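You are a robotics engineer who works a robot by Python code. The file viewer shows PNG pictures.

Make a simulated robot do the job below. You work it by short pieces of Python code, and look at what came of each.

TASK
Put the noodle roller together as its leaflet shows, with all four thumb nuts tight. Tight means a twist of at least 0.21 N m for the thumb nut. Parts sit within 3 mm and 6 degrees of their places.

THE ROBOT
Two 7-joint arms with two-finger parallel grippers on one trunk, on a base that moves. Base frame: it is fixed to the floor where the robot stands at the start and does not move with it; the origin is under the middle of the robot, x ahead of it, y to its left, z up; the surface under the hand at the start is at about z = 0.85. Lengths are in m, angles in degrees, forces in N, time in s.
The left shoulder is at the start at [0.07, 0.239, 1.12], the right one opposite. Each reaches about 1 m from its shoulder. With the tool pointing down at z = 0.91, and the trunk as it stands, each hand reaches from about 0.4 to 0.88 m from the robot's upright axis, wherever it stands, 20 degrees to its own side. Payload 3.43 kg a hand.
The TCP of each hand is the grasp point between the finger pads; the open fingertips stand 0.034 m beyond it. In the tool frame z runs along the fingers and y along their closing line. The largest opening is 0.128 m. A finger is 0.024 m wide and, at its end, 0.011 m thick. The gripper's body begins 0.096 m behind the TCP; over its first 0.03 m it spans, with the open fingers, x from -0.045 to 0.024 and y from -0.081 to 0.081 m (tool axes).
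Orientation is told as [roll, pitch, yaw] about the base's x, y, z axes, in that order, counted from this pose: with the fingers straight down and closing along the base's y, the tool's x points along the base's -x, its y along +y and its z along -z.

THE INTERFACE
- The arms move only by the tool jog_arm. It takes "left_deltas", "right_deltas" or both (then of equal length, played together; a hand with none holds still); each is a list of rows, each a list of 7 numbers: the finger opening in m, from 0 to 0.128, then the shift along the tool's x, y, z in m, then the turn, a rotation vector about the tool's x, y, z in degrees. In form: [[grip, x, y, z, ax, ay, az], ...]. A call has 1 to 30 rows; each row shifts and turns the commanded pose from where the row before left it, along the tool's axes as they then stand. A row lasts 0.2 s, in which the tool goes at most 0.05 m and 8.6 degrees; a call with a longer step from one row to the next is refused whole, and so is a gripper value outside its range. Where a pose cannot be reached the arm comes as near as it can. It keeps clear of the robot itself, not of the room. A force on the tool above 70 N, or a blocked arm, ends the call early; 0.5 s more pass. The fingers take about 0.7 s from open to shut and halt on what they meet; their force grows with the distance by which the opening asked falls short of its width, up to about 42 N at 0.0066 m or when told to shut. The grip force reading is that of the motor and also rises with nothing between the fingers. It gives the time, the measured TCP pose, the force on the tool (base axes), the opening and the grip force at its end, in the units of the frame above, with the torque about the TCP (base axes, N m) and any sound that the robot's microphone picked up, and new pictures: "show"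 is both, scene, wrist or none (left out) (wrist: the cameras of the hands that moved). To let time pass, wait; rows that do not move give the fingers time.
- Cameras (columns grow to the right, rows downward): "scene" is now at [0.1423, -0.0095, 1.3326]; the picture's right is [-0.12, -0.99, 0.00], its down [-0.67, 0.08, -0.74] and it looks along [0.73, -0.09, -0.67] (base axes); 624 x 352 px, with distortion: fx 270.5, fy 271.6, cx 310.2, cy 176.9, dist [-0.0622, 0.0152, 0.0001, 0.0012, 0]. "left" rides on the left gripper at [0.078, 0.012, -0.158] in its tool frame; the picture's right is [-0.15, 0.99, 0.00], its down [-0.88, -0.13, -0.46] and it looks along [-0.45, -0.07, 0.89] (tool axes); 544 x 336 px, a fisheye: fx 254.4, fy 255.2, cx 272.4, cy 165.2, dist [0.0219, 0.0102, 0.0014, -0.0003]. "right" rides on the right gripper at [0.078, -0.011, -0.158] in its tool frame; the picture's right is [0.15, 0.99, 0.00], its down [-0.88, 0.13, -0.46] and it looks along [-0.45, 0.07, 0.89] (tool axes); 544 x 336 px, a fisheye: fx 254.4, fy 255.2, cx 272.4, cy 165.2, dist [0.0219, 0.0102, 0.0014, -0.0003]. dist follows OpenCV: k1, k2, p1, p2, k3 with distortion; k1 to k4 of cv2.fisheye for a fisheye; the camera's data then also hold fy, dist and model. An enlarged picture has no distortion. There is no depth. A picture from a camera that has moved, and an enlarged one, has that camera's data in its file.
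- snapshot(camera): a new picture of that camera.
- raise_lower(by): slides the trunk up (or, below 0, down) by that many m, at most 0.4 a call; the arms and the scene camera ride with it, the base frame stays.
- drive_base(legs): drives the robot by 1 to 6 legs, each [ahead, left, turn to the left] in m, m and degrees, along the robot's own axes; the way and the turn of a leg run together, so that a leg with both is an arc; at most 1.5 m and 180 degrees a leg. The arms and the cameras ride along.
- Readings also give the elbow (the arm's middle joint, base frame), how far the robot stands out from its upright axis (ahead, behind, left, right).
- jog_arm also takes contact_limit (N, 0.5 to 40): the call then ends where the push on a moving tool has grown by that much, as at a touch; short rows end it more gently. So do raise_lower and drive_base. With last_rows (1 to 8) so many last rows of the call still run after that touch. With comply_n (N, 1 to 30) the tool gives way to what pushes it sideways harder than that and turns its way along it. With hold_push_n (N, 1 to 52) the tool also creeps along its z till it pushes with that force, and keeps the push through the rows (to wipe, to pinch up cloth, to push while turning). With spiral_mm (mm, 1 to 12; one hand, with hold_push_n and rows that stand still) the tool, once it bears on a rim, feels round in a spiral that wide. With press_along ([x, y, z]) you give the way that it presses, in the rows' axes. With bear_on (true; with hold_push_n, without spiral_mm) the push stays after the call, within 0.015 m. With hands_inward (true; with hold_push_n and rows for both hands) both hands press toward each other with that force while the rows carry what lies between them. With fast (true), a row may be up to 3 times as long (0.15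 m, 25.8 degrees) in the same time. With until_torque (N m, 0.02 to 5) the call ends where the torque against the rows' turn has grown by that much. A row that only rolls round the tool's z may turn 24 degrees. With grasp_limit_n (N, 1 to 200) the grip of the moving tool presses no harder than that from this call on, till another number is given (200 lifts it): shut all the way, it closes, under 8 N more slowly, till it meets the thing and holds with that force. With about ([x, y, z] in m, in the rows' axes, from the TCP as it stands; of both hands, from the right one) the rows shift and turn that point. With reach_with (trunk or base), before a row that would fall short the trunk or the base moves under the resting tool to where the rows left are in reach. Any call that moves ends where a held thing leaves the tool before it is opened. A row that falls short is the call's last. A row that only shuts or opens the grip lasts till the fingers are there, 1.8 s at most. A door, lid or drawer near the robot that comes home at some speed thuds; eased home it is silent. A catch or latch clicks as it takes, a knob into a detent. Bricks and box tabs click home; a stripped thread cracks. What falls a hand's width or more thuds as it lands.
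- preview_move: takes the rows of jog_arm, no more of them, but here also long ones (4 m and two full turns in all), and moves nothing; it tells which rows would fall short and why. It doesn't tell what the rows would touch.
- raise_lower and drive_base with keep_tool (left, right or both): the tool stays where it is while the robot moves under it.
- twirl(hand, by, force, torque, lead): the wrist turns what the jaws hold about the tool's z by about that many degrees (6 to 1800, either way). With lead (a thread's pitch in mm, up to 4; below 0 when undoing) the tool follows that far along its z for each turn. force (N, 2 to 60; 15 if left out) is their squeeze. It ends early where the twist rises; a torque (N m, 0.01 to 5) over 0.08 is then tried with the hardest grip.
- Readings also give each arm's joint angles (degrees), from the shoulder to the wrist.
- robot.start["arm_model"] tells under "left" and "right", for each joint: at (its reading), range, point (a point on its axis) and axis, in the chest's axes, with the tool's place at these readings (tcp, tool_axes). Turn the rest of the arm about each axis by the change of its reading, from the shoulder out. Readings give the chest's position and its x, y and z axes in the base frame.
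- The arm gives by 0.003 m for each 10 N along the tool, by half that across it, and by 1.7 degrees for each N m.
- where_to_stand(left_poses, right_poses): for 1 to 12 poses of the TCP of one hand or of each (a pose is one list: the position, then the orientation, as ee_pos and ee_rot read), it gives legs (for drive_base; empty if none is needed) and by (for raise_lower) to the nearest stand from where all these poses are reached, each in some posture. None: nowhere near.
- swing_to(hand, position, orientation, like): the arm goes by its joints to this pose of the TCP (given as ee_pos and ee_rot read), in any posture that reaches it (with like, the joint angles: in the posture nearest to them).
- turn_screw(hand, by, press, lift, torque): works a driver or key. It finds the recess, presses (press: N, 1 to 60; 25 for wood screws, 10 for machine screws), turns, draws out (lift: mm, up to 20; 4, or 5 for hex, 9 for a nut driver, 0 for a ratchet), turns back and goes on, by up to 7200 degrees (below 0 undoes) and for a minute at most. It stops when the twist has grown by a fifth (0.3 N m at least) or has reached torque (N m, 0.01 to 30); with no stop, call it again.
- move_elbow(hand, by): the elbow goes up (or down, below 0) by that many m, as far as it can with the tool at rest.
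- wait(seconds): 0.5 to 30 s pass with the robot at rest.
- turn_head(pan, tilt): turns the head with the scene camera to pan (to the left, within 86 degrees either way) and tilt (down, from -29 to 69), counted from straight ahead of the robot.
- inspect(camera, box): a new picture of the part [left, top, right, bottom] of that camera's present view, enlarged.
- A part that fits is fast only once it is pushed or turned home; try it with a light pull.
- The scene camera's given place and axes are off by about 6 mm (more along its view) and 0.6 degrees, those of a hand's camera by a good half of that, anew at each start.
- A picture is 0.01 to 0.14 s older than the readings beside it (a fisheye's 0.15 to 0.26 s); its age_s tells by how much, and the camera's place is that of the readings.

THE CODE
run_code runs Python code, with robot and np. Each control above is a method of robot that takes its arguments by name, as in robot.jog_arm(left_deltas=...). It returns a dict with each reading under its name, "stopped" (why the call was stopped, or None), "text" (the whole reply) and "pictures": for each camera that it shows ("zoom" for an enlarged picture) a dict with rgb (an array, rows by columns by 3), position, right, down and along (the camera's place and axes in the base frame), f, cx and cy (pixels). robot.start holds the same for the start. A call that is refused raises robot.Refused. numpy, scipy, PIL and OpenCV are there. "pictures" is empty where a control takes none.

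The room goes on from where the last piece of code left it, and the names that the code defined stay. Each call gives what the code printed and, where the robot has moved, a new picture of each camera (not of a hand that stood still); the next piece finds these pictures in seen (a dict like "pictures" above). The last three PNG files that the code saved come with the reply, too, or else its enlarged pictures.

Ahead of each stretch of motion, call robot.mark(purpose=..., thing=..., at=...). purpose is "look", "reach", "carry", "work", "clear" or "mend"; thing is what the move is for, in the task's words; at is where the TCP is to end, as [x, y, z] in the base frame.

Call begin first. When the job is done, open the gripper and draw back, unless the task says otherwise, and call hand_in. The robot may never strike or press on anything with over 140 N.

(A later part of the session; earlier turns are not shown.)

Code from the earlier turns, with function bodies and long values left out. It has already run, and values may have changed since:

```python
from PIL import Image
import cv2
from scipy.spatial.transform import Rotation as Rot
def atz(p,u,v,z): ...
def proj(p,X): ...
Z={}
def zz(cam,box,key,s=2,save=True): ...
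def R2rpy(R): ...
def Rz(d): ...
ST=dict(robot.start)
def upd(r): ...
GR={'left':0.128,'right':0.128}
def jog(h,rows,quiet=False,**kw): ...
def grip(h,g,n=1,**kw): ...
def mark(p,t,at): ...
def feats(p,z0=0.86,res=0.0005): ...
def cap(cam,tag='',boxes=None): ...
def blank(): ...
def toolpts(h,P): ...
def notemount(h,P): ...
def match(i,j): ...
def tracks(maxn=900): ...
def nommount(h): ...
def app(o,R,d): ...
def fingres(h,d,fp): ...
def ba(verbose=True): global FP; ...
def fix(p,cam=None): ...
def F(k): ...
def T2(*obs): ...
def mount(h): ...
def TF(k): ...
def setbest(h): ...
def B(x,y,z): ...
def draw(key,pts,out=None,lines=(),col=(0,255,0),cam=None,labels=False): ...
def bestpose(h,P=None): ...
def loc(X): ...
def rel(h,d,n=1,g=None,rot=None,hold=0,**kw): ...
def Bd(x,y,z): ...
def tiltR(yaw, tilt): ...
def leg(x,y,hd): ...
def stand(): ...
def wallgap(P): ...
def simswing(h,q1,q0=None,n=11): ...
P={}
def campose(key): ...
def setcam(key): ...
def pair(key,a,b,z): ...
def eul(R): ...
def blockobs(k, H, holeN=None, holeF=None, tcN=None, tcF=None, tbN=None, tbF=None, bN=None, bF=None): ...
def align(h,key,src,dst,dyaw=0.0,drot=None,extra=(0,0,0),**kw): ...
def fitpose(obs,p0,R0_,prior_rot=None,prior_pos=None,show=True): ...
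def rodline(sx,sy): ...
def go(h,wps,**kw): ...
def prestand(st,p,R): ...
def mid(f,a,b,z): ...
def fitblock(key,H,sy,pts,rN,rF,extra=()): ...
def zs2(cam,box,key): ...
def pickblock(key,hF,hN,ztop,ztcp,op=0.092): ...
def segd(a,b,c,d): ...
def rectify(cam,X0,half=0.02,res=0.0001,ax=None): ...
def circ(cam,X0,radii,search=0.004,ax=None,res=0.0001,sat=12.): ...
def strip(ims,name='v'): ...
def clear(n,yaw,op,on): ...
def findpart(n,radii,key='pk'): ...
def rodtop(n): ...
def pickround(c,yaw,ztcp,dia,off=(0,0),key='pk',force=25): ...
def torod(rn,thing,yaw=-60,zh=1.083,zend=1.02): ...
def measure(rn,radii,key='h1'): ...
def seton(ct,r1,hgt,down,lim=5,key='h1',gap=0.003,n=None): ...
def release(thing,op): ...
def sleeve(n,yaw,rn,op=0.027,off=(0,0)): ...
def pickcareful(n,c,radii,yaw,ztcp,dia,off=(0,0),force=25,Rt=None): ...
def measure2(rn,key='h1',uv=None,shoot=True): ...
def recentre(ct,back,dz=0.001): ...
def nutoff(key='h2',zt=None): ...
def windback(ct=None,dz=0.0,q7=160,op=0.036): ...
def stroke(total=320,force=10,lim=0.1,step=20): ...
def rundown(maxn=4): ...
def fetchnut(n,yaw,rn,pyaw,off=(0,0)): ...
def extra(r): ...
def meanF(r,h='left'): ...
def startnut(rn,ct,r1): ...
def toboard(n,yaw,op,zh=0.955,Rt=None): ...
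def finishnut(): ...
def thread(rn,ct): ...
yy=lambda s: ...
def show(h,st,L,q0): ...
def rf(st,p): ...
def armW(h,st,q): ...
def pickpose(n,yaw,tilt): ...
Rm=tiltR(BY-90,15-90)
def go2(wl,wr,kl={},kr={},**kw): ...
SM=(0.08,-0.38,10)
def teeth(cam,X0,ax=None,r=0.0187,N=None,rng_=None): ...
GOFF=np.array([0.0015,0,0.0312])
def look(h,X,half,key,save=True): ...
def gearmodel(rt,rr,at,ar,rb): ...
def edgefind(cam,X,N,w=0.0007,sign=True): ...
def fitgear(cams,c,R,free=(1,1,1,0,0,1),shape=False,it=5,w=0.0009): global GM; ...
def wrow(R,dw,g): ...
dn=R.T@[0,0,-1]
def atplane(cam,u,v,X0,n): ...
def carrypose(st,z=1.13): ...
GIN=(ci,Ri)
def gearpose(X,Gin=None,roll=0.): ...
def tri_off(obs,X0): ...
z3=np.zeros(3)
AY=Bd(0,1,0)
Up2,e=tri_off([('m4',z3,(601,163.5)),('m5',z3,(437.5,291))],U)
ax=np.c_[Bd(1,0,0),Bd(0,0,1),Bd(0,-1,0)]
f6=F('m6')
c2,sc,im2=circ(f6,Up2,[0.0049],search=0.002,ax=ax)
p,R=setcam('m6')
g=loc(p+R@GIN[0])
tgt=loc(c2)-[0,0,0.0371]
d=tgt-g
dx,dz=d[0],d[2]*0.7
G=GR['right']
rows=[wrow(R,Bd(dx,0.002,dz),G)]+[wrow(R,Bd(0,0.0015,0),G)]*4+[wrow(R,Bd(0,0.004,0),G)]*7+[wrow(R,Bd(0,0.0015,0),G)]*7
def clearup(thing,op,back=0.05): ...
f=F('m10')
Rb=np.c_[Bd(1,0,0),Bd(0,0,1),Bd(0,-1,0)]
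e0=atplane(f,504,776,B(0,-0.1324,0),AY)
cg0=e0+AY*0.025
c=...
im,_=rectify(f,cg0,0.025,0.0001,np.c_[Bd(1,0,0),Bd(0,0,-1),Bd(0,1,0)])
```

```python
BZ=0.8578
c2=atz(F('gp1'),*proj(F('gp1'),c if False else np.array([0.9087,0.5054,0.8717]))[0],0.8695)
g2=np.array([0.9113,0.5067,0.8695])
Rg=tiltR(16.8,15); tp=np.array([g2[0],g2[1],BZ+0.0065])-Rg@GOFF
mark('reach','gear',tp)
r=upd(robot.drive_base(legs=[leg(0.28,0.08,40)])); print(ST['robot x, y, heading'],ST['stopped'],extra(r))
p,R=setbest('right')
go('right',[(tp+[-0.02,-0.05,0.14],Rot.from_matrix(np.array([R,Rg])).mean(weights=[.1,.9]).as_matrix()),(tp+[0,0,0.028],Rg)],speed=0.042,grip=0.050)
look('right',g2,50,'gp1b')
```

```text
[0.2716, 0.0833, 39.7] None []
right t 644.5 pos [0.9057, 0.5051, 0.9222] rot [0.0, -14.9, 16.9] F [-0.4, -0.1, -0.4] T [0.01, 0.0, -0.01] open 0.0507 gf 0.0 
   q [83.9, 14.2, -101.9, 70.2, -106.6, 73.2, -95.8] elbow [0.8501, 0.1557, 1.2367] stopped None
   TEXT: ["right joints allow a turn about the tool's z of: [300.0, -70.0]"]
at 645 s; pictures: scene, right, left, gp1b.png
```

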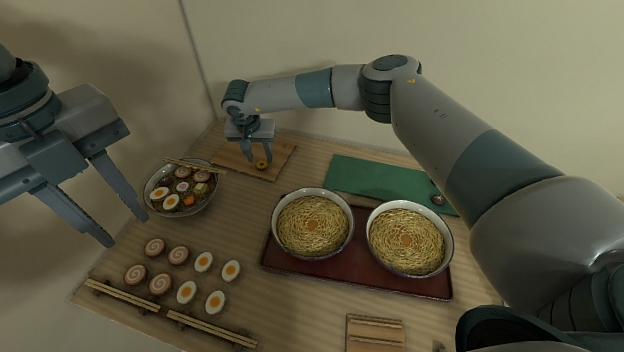

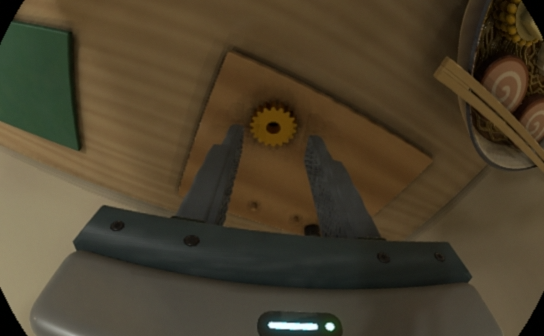

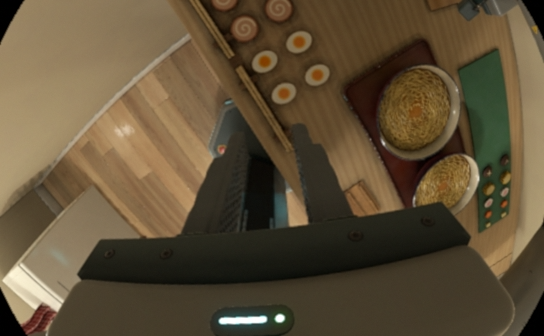

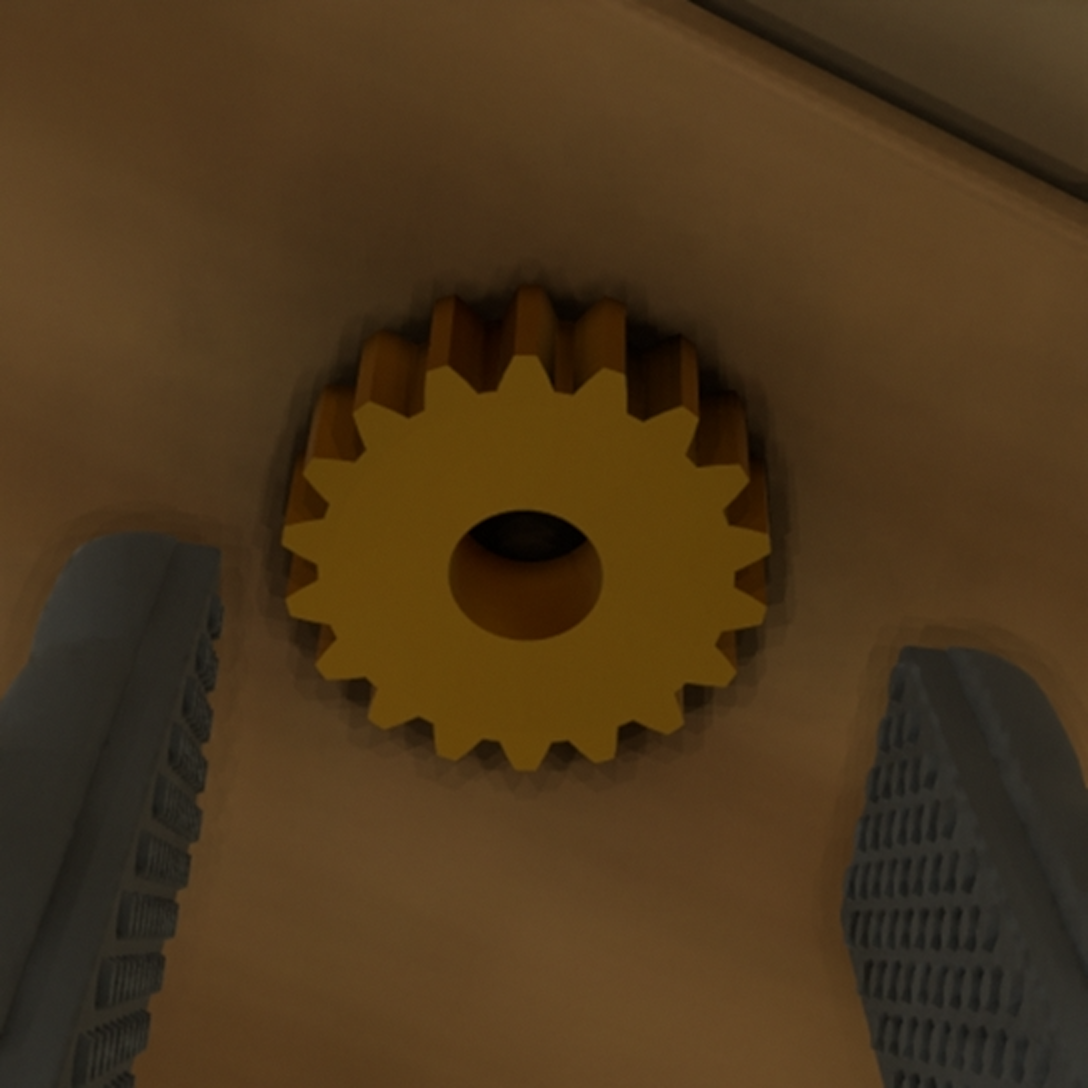

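```python
look('right',P['cap'],22,'cp1',save=False)
f=F('gp1b'); c,Rq,e=fitgear([f],atz(f,526,575,0.8695),Rz(5.3),free=(1,1,1,0,0,1)); print(c,e,np.degrees(np.arctan2(Rq[1,0],Rq[0,0])))
p,R=setcam('gp1b'); tp=c-R@np.array([-0.0008,0,0.0257]); d=tp-p; print(d)
G=GR['right']
rows=[wrow(R,[d[0],d[1],-0.003],G)]+[wrow(R,[0,0,(d[2]+0.006)/5],G)]*5+[wrow(R,[0,0,-0.0015],G)]*2
r=jog('right',rows,contact_limit=3); assert not r['stopped']
look('right',c,50,'gp3b'); tf=TF('gp3b'); ci,Ri,e=fitgear([tf],np.array([-0.0008,0,0.0257]),R.T@Rq,free=(1,1,1,1,1,1),w=0.0015,it=7); print(ci,e,ci@dn)
```

```text
[0.9112 0.505  0.8709] 0.20754264583665188 5.297065717980046
[-0.0005 -0.0025 -0.0267]
right t 646.5 pos [0.9038, 0.5037, 0.8969] rot [0.0, -14.9, 16.9] F [0.3, -0.1, -0.1] T [-0.04, 0.03, -0.02] open 0.0507 gf 0.0 
   q [82.0, 13.8, -102.6, 69.1, -107.9, 71.5, -95.6] elbow [0.8462, 0.1574, 1.222] stopped None
   TEXT: ["right joints allow a turn about the tool's z of: [290.0, -70.0]"]
[-0.0007 -0.      0.0285] 0.23728916068233485 0.027330900557572858
at 646 s; pictures: scene, right, gp3b.png
```

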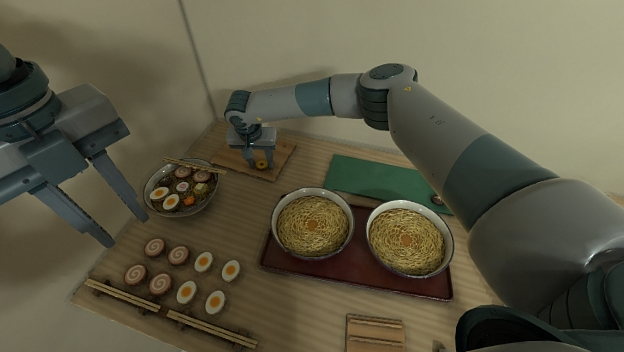

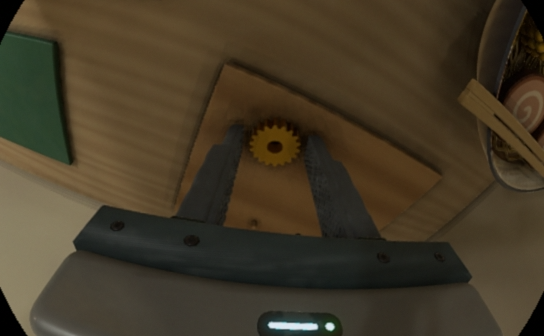

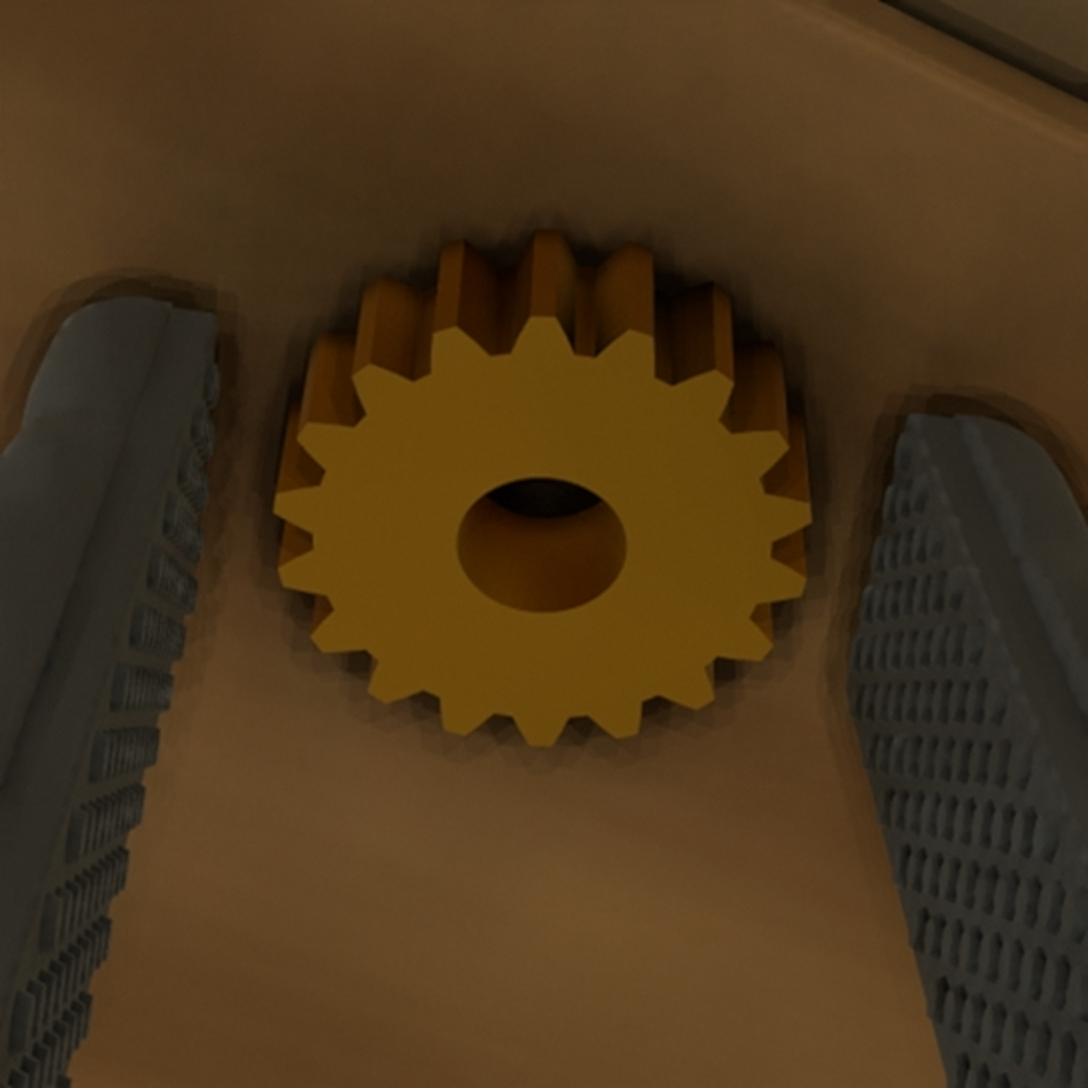

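```python
p,R=setbest('right')
r=jog('right',[wrow(R,[0,0,-0.002],0.046),[0.025,0,0,0,0,0,0]],grasp_limit_n=35)
look('right',c,50,'gp4b',save=False); ci,Ri,e=fitgear([TF('gp4b')],np.array([-0.001,0,0.0265]),Ri,free=(1,1,1,1,1,1),w=0.0013,it=7); print(ci,e,ci@dn,Ri); GIN=(ci,Ri)
assert 0.034<ST['right_opening']<0.038
p,R=setbest('right'); st=stand(); cp_,cR=carrypose(st)
mark('carry','gear',B(0,-0.107,0.962)-Rm[:,2]*0.026)
go('right',[(p+[0,0,0.035],None),(p+[-0.03,-0.06,0.13],Rot.from_matrix(np.array([R,cR])).mean(weights=[.78,.22]).as_matrix()),(cp_,cR)],speed=0.035,blend=0.03)
assert ST['right_opening']>0.033
r=upd(robot.drive_base(legs=[leg(*SM)])); print(ST['robot x, y, heading'],ST['stopped'],extra(r))
look('right',toolpts('right',GIN[0])[0],50,'gp5b',save=False); ci,Ri,e=fitgear([TF('gp5b')],*GIN,free=(1,1,1,1,1,1)); print(ci,e,Ri[:,2]); GIN=(ci,Ri)
setbest('right'); UP=B(0,-0.1224,0.962)
tp,Rt=gearpose(UP+Bd(0,-0.055,0))
go('right',[(tp+Bd(0,-0.012,0.045),Rt),(tp,Rt)],speed=0.035,rs=6)
look('right',B(0,-0.135,0.955),50,'m4'); look('scene',B(0,-0.145,0.95),26,'m5'); print(campose('m4')[0],R2rpy(campose('m4')[1]))
```

```text
right t 647.7 pos [0.9036, 0.5034, 0.8945] rot [-0.1, -15.2, 16.8] F [0.8, 0.0, 0.4] T [0.0, 0.02, -0.03] open 0.035 gf 33.2 
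   q [81.9, 13.7, -102.9, 69.3, -108.3, 71.3, -95.1] elbow [0.8472, 0.1596, 1.2232] stopped None
   TEXT: ["right joints allow a turn about the tool's z of: [290.0, -70.0]"]
[-0.0012 -0.0001  0.0253] 0.27830568075378703 0.024140866721366703 [[-0.9477 -0.1884 -0.2576]
 [-0.1942  0.981  -0.0029]
 [ 0.2532  0.0473 -0.9663]]
right t 652.2 pos [0.7388, 0.196, 1.1317] rot [-0.4, 39.8, -56.8] F [0.1, 0.2, -0.2] T [-0.04, -0.01, -0.04] open 0.0349 gf 32.8 
   q [84.6, 73.5, -79.1, 135.1, -70.7, 58.6, -25.7] elbow [0.8542, -0.2668, 1.2786] stopped None
   TEXT: ["right joints allow a turn about the tool's z of: [200.0, -140.0]"]
[0.0818, -0.3908, 10.0] None []
[-0.0013 -0.      0.0257] 0.3986426791062959 [-0.2629 -0.0053 -0.9648]
right t 657.9 pos [0.5475, -0.4796, 0.9709] rot [0.1, 74.7, -86.0] F [-0.4, 0.4, -0.9] T [-0.03, -0.01, 0.01] open 0.0349 gf 33.3 
   q [41.4, 68.2, -74.9, 117.9, -29.7, 30.2, -100.0] elbow [0.3883, -0.9726, 1.1557] stopped None
   TEXT: ["right joints allow a turn about the tool's z of: [330.0, -110.0]"]
[ 0.5468 -0.4814  0.9697] [  0.0712  74.7125 -86.2538]
at 658 s; pictures: scene, right, left, m4.png, m5.png
```

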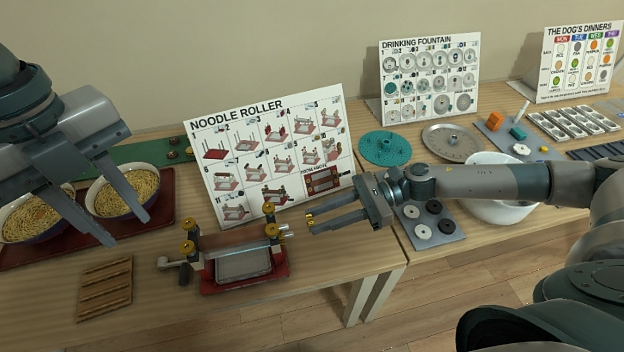

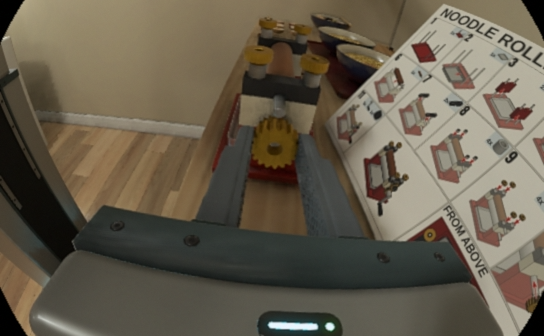

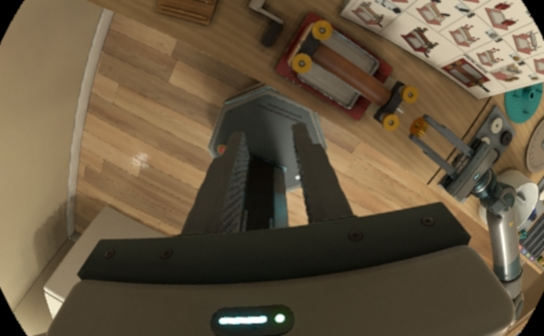

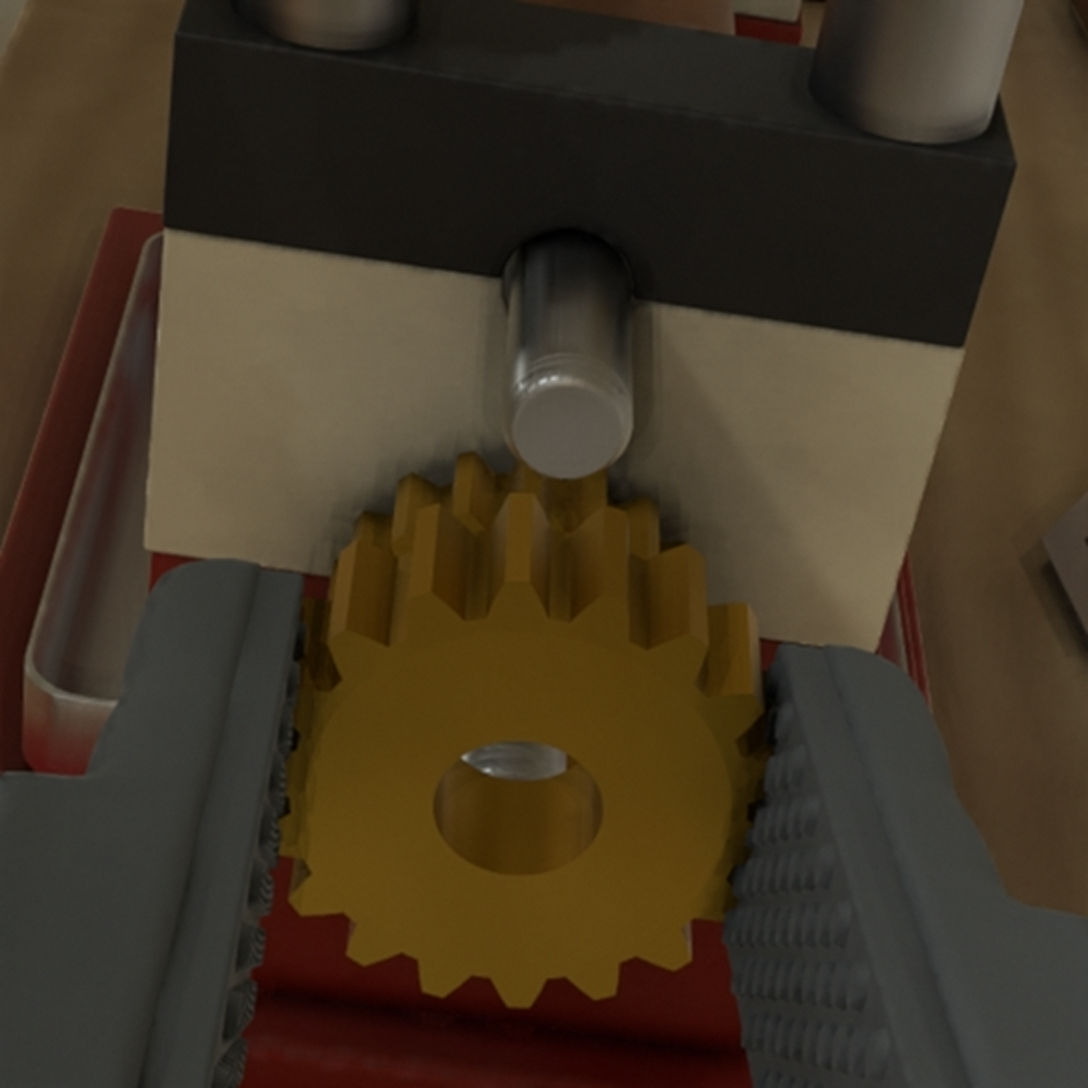

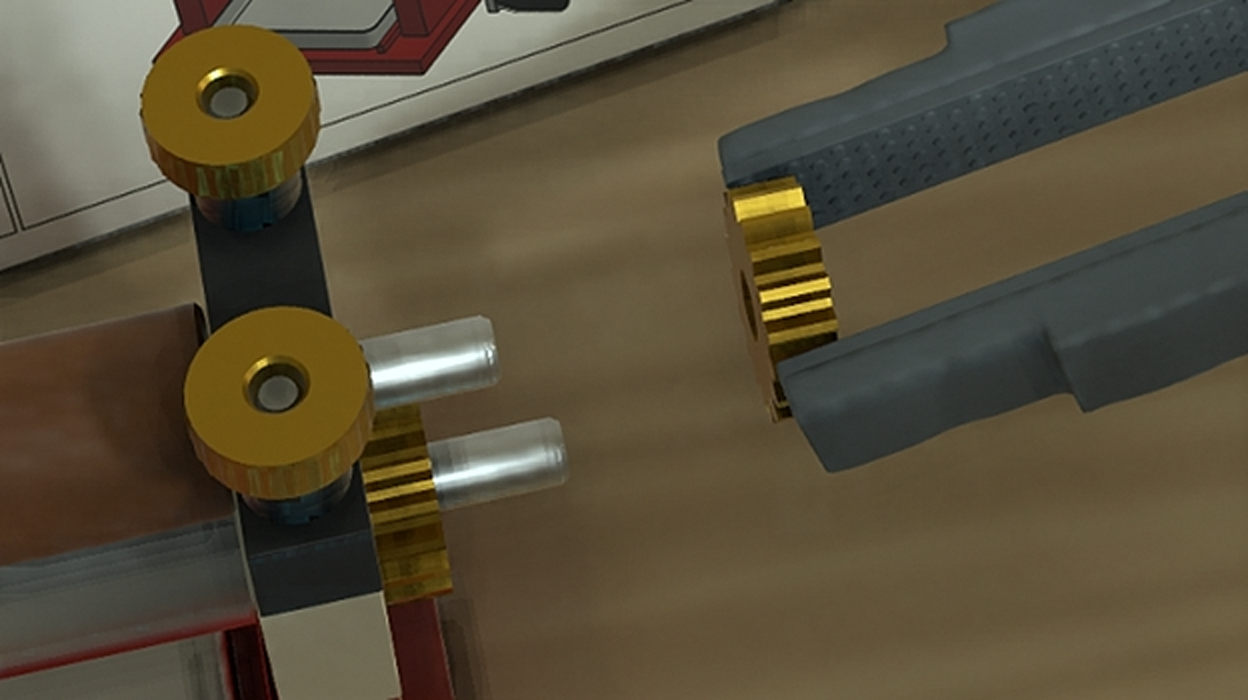

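```python
Up2,e=tri_off([('m4',z3,(568,433)),('m5',z3,(493.5,348.5))],UP); print('upper',loc(Up2),e)
Gb,e=tri_off([('m4',z3,(518.5,808)),('m5',AY*0.0117,(749,305))],UP+Bd(0,-0.055,0)); print('gear back',loc(Gb),e)
p,R=campose('m4'); gi=loc(p+R@GIN[0]); print('gear by in-hand',gi)
c2,sc,im2=circ(F('m4'),Up2,[0.0049],search=0.0015,ax=ax); print(loc(c2),sc)
d1=loc(Up2)-loc(Gb); d2=loc(c2)-gi; print(d1,d2); d=(d1+d2)/2
p,R=setcam('m4')
go('right',[(p+Bd(d[0],0.018,d[2]),R),(p+Bd(d[0],d[1]-0.0117-0.003,d[2]),R)],speed=0.015)
look('right',B(0,-0.115,0.96),50,'m6'); look('scene',B(0,-0.125,0.96),14,'m7'); print(loc(campose('m6')[0]+campose('m6')[1]@GIN[0]),R2rpy(campose('m6')[1]))
```

```text
upper [ 0.0009 -0.1219  0.9611] [ 0.09 -0.04  0.04  0.09]
gear back [-0.0019 -0.1778  0.9614] [ 0.41 -0.2   0.22  0.39]
gear by in-hand [-0.0023 -0.1784  0.9617]
[ 0.0006 -0.1219  0.9611] 2.4445109367370605
[ 0.0028  0.0559 -0.0004] [ 0.0029  0.0565 -0.0006]
right t 659.3 pos [0.5472, -0.4395, 0.9703] rot [0.1, 74.7, -86.3] F [-0.2, -0.3, -0.8] T [-0.02, 0.0, -0.01] open 0.0349 gf 32.6 
   q [44.8, 63.7, -78.3, 119.1, -34.9, 25.0, -94.1] elbow [0.4105, -0.9498, 1.1406] stopped None
   TEXT: ["right joints allow a turn about the tool's z of: [340.0, -100.0]"]
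[ 0.0021 -0.1368  0.963 ] [  0.0735  74.7011 -86.2962]
at 659 s; pictures: scene, right, m6.png, m7.png
```

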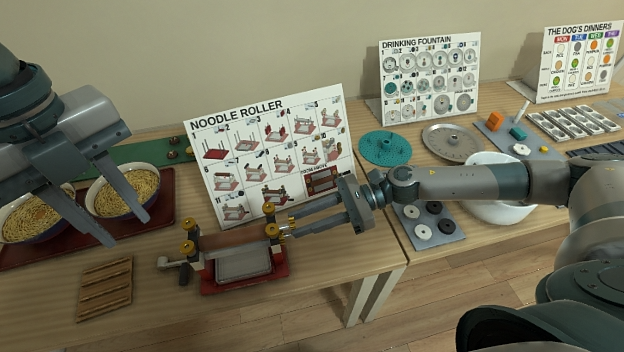

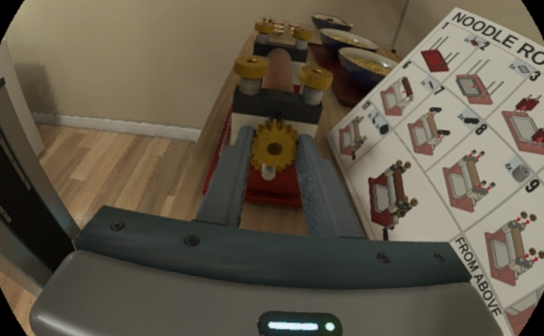

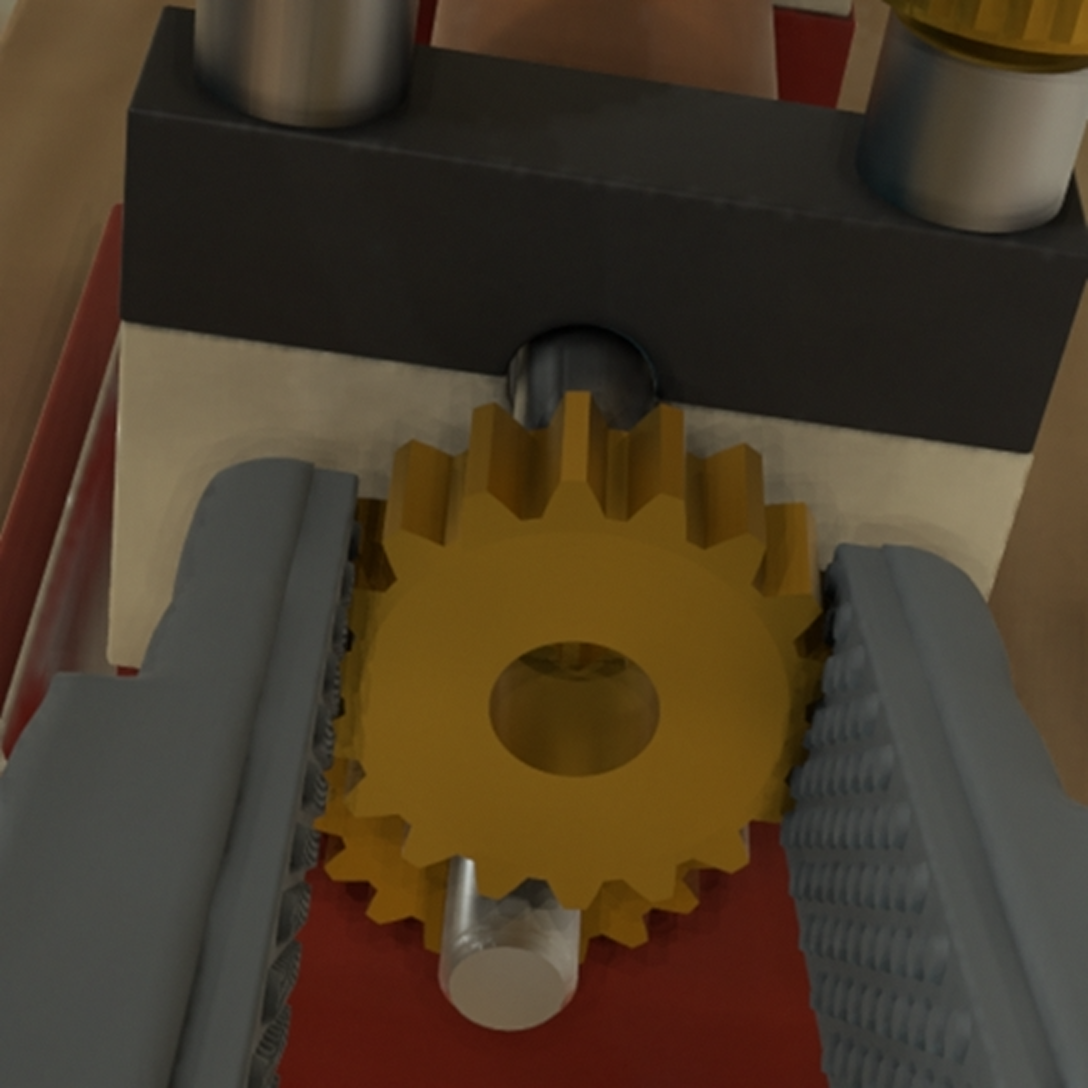

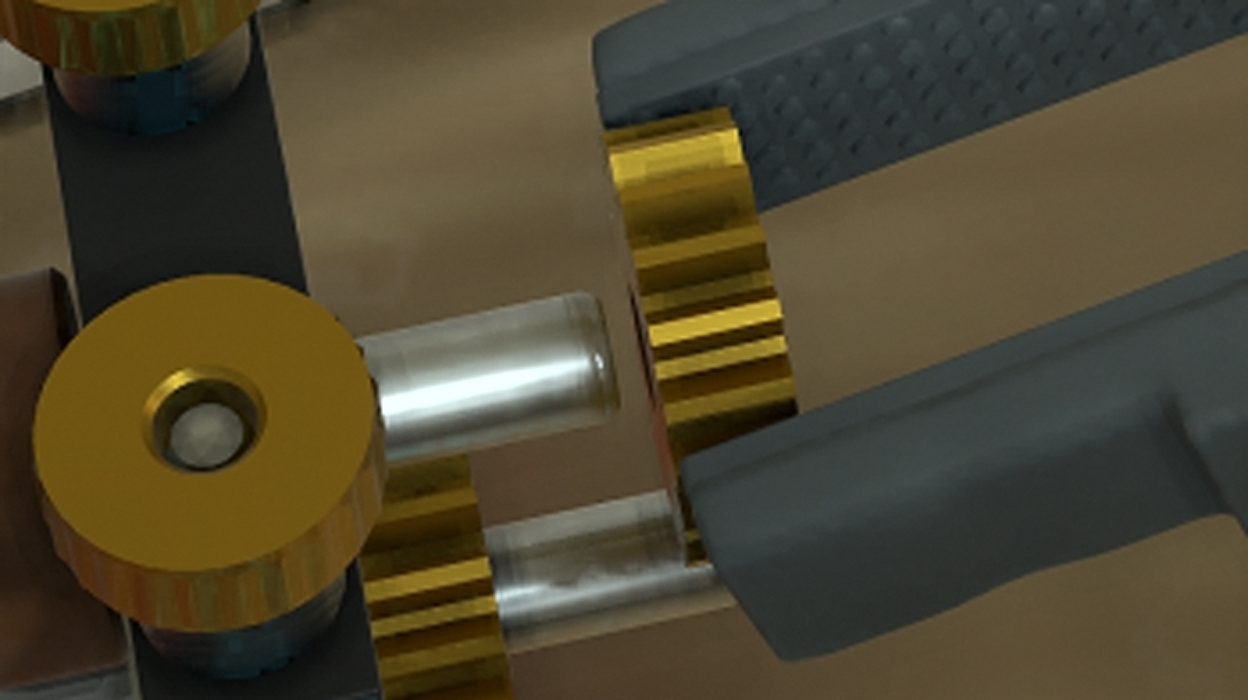

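```python
f6=F('m6'); c2,sc,im2=circ(f6,B(0.001,-0.1321,0.925),[0.0049],search=0.003,ax=ax); print('lower',loc(c2),sc,'base',loc(atplane(f6,583,387,B(0,-0.0951,0),AY)))
p,R=setcam('m6'); g=loc(p+R@GIN[0]); tgt=loc(c2)+[0,0,0.0371]; d=tgt-g; print(d)
dx,dz=d[0]*0.6,d[2]*0.5
assert abs(dx)<0.0015 and abs(dz)<0.0015
G=GR['right']
rows=[wrow(R,Bd(dx,0.002,dz),G)]+[wrow(R,Bd(0,0.0015,0),G)]*3+[wrow(R,Bd(0,0.003,0),G)]*7+[wrow(R,Bd(0,0.0015,0),G)]*5
r=jog('right',rows,contact_limit=5)
look('right',B(0,-0.11,0.955),50,'m8'); look('scene',B(0,-0.11,0.95),16,'m9'); print(loc(campose('m8')[0]+campose('m8')[1]@GIN[0]))
```

```text
lower [ 0.0015 -0.1321  0.928 ] 1.5172147750854492 base [ 0.0015 -0.0951  0.965 ]
[-0.0006  0.0047  0.0021]
right t 662.6 pos [0.5448, -0.4108, 0.972] rot [0.1, 74.7, -86.3] F [0.1, -0.6, -2.4] T [-0.04, 0.03, 0.02] open 0.0349 gf 33.5 
   q [47.8, 60.7, -81.7, 120.0, -38.6, 21.0, -89.6] elbow [0.4315, -0.939, 1.1376] stopped stopped in row 14 (right hand): the force on the tool changed by as much as was asked; the commanded pose now lies on the row's line, as far along as the tool got
   TEXT: ["right joints allow a turn about the tool's z of: [350.0, -110.0]", "stopped in row 14 (right hand): the force on the tool changed by as much as was asked; the commanded pose now lies on the row's line, as far along as the tool got"]
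[ 0.0012 -0.1075  0.9634]
at 663 s; pictures: scene, right, m8.png, m9.png
```

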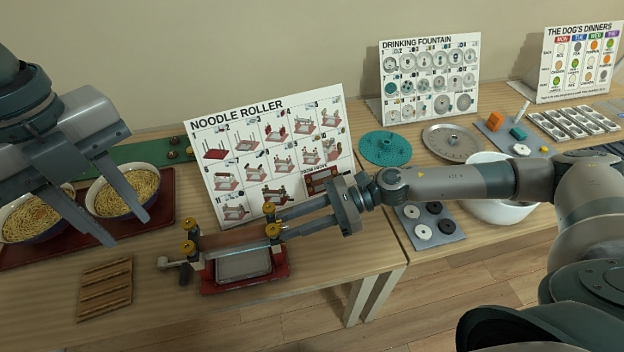

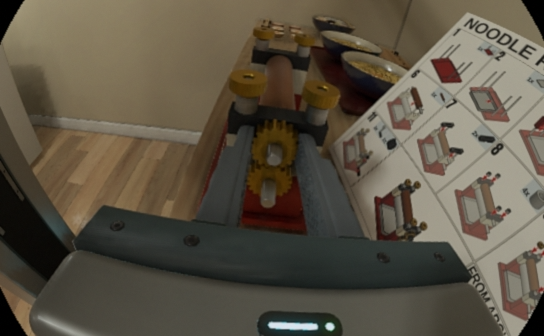

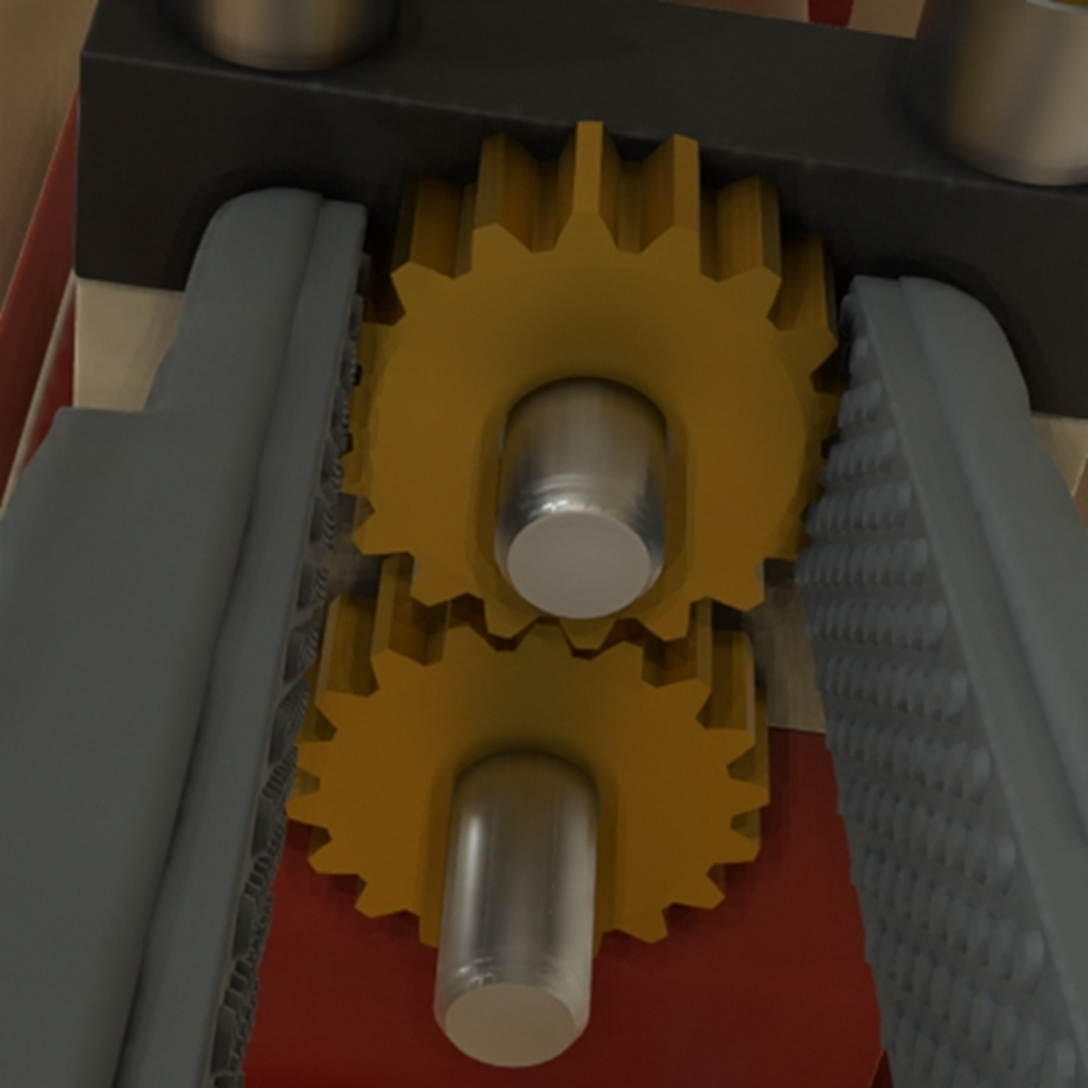

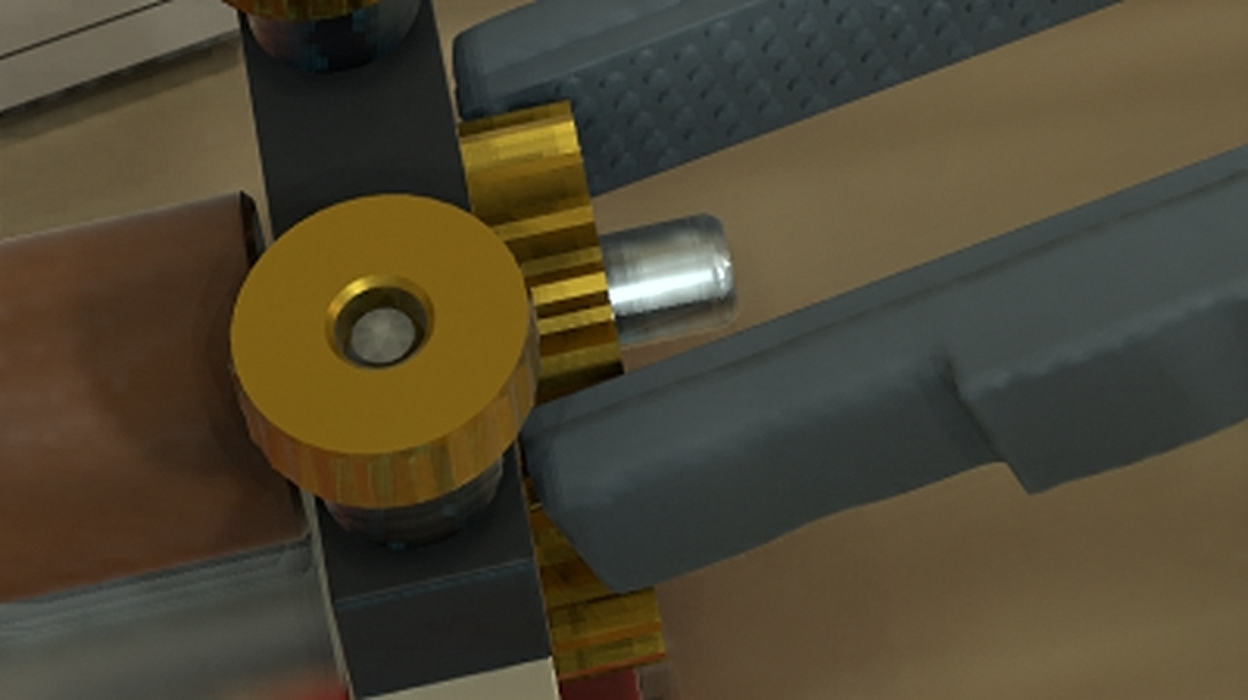

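```python
look('scene',[0.53,-0.11,0.862],20,'cr4'); zz('left',[235,0,305,70],'cr5'); Image.fromarray(Z['cr3']['rgb']).save('cr3.png')
```

```text
at 663 s; pictures: cr4.png, cr5.png, cr3.png
```

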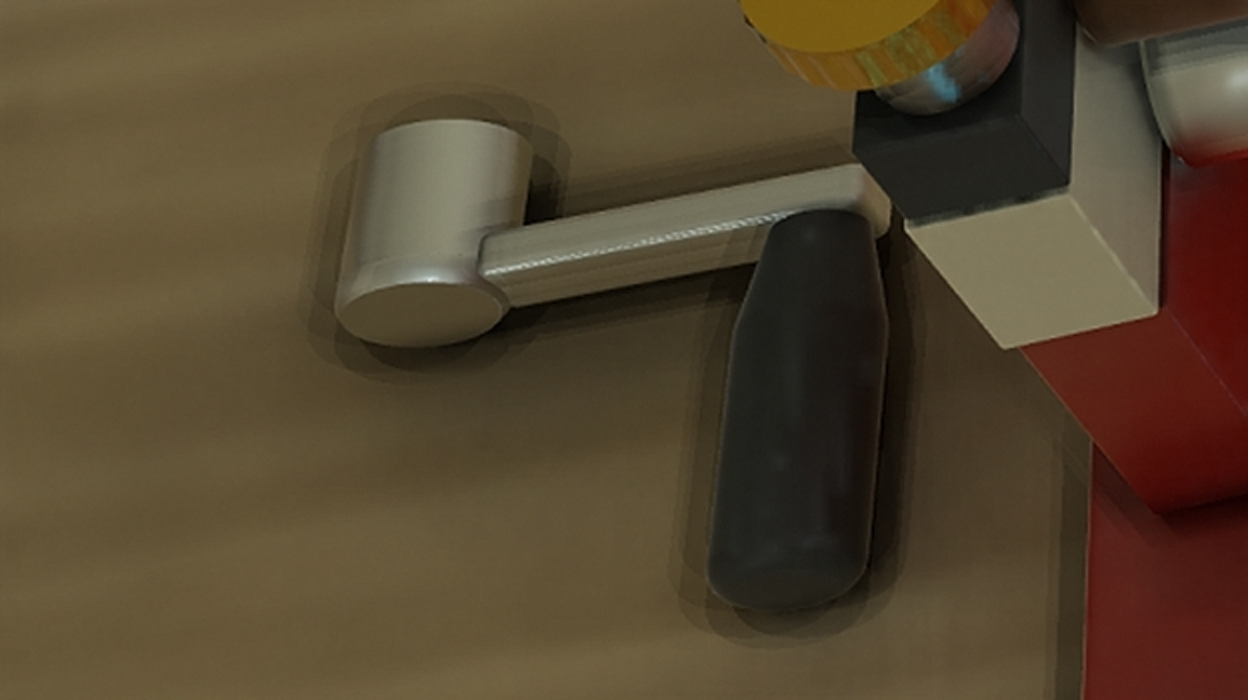

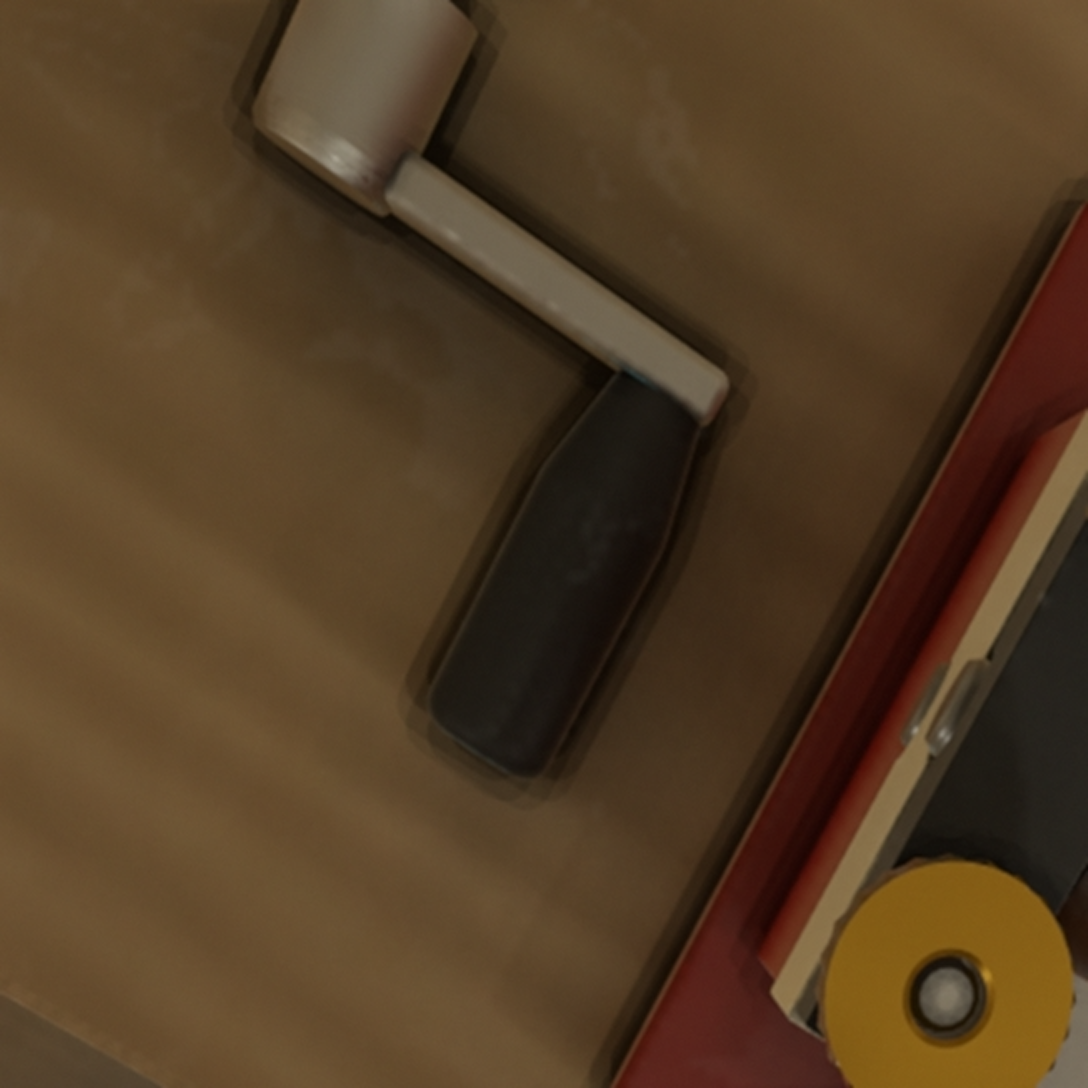

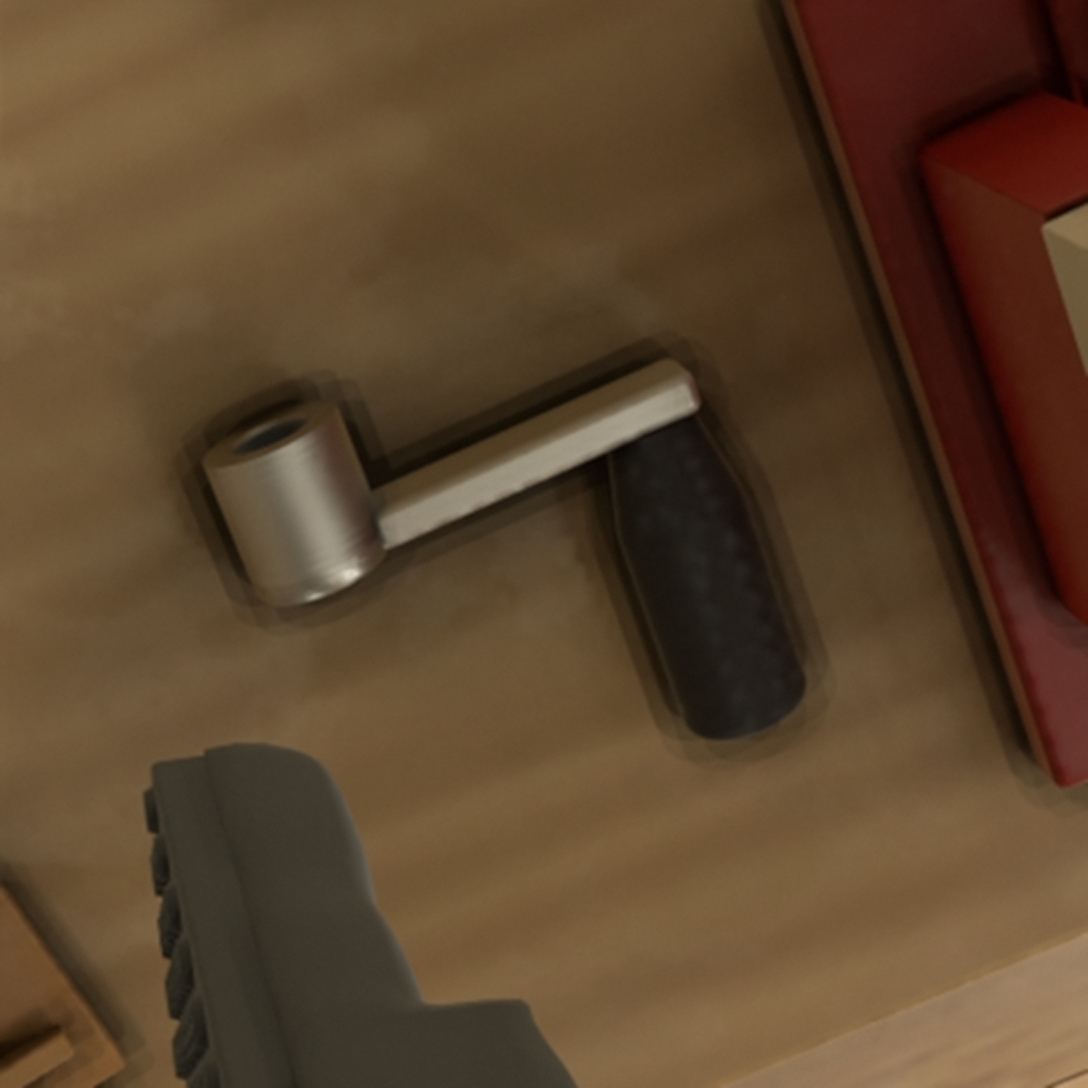

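```python
# crank frame: origin = centre of the closed end, x = a (toward the bore's mouth), y = -u, z = w
CM=dict(rh=0.011,L=0.025,s0=0.002,s1=0.008,hw=0.007,La=0.064,Rk=0.055,rk=0.0105,Lk=0.05)
def cylsil(cam,A,Bq,r):
    o=np.array(cam['position']); a=(Bq-A)/np.linalg.norm(Bq-A); w=(o-A)-((o-A)@a)*a; D=np.linalg.norm(w); w/=D; n=np.cross(a,w); cs=r/D; sn=np.sqrt(1-cs*cs)
    return [(A+r*(cs*w+s*sn*n),Bq+r*(cs*w+s*sn*n)) for s in (1,-1)]
def drawcrank(key,c,R,cam=None,out=None):
    cam=cam or F(key); im=Z[key]['rgb'].copy(); W=lambda x:c+R@np.array(x,float); m=CM
    def pl(Pw,col=(0,255,0)):
        uv=proj(cam,np.array(Pw)); cv2.polylines(im,[np.round(uv*16).astype(np.int32)],False,col,1,cv2.LINE_AA,4)
    t=np.linspace(0,2*np.pi,49)
    for s,r,y in ((m['L'],m['rh'],0),(m['L'],0.0062,0),(0,m['rh']-0.0018,0),(m['s0']-m['Lk'],m['rk']-0.002,-m['Rk'])): pl([W([s,y+r*np.cos(a),r*np.sin(a)]) for a in t])
    for e in cylsil(cam,W([0.002,0,0]),W([m['L'],0,0]),m['rh'])+cylsil(cam,W([m['s0']-m['Lk']+0.002,-m['Rk'],0]),W([m['s0']-0.015,-m['Rk'],0]),m['rk']): pl(e)
    pl([W([m['s0'],-0.009,m['hw']]),W([m['s0'],-m['La'],m['hw']]),W([m['s1'],-m['La'],m['hw']]),W([m['s1'],-0.009,m['hw']])],(255,0,0))
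    pl([W([m['s0'],-0.009,-m['hw']]),W([m['s0'],-m['La'],-m['hw']]),W([m['s1'],-m['La'],-m['hw']]),W([m['s1'],-0.009,-m['hw']])],(0,128,255))
    if out: Image.fromarray(im).save(out+'.png')
    return im
print('closed end',T2(('cr4',421,315),('cr2',497,477)))
print('arm end top inner',T2(('cr4',860,163),('cr2',625,160),('cr3',672,357),('cr5',729,377)))
print('handle end',T2(('cr4',788,580),('cr2',862,310)))
print('mouth',atz(F('cr3'),272,436,0.863))
for k in ('cr5','cr3','cr1'):
    im,g=rectify(F(k),np.array([0.535,-0.11,0.864]),0.055,0.0002,np.c_[[1,0,0],[0,-1,0],[0,0,-1]].astype(float)); 
    for v in range(0,550,50): cv2.line(im,(v+25,0),(v+25,549),(255,255,0),1); cv2.line(im,(0,v+25),(549,v+25),(255,255,0),1)
    globals()['im_'+k]=im
strip([im_cr5,im_cr3,im_cr1])
```

```text
closed end (array([ 0.5421, -0.0762,  0.8606]), [0.1, 0.1])
arm end top inner (array([ 0.5536, -0.1394,  0.8628]), [1.4, 1.0, 1.5, 0.7])
handle end (array([ 0.4929, -0.1347,  0.8595]), [0.1, 0.1])
mouth [ 0.5676 -0.077   0.863 ]
at 663 s; pictures: v.png
```

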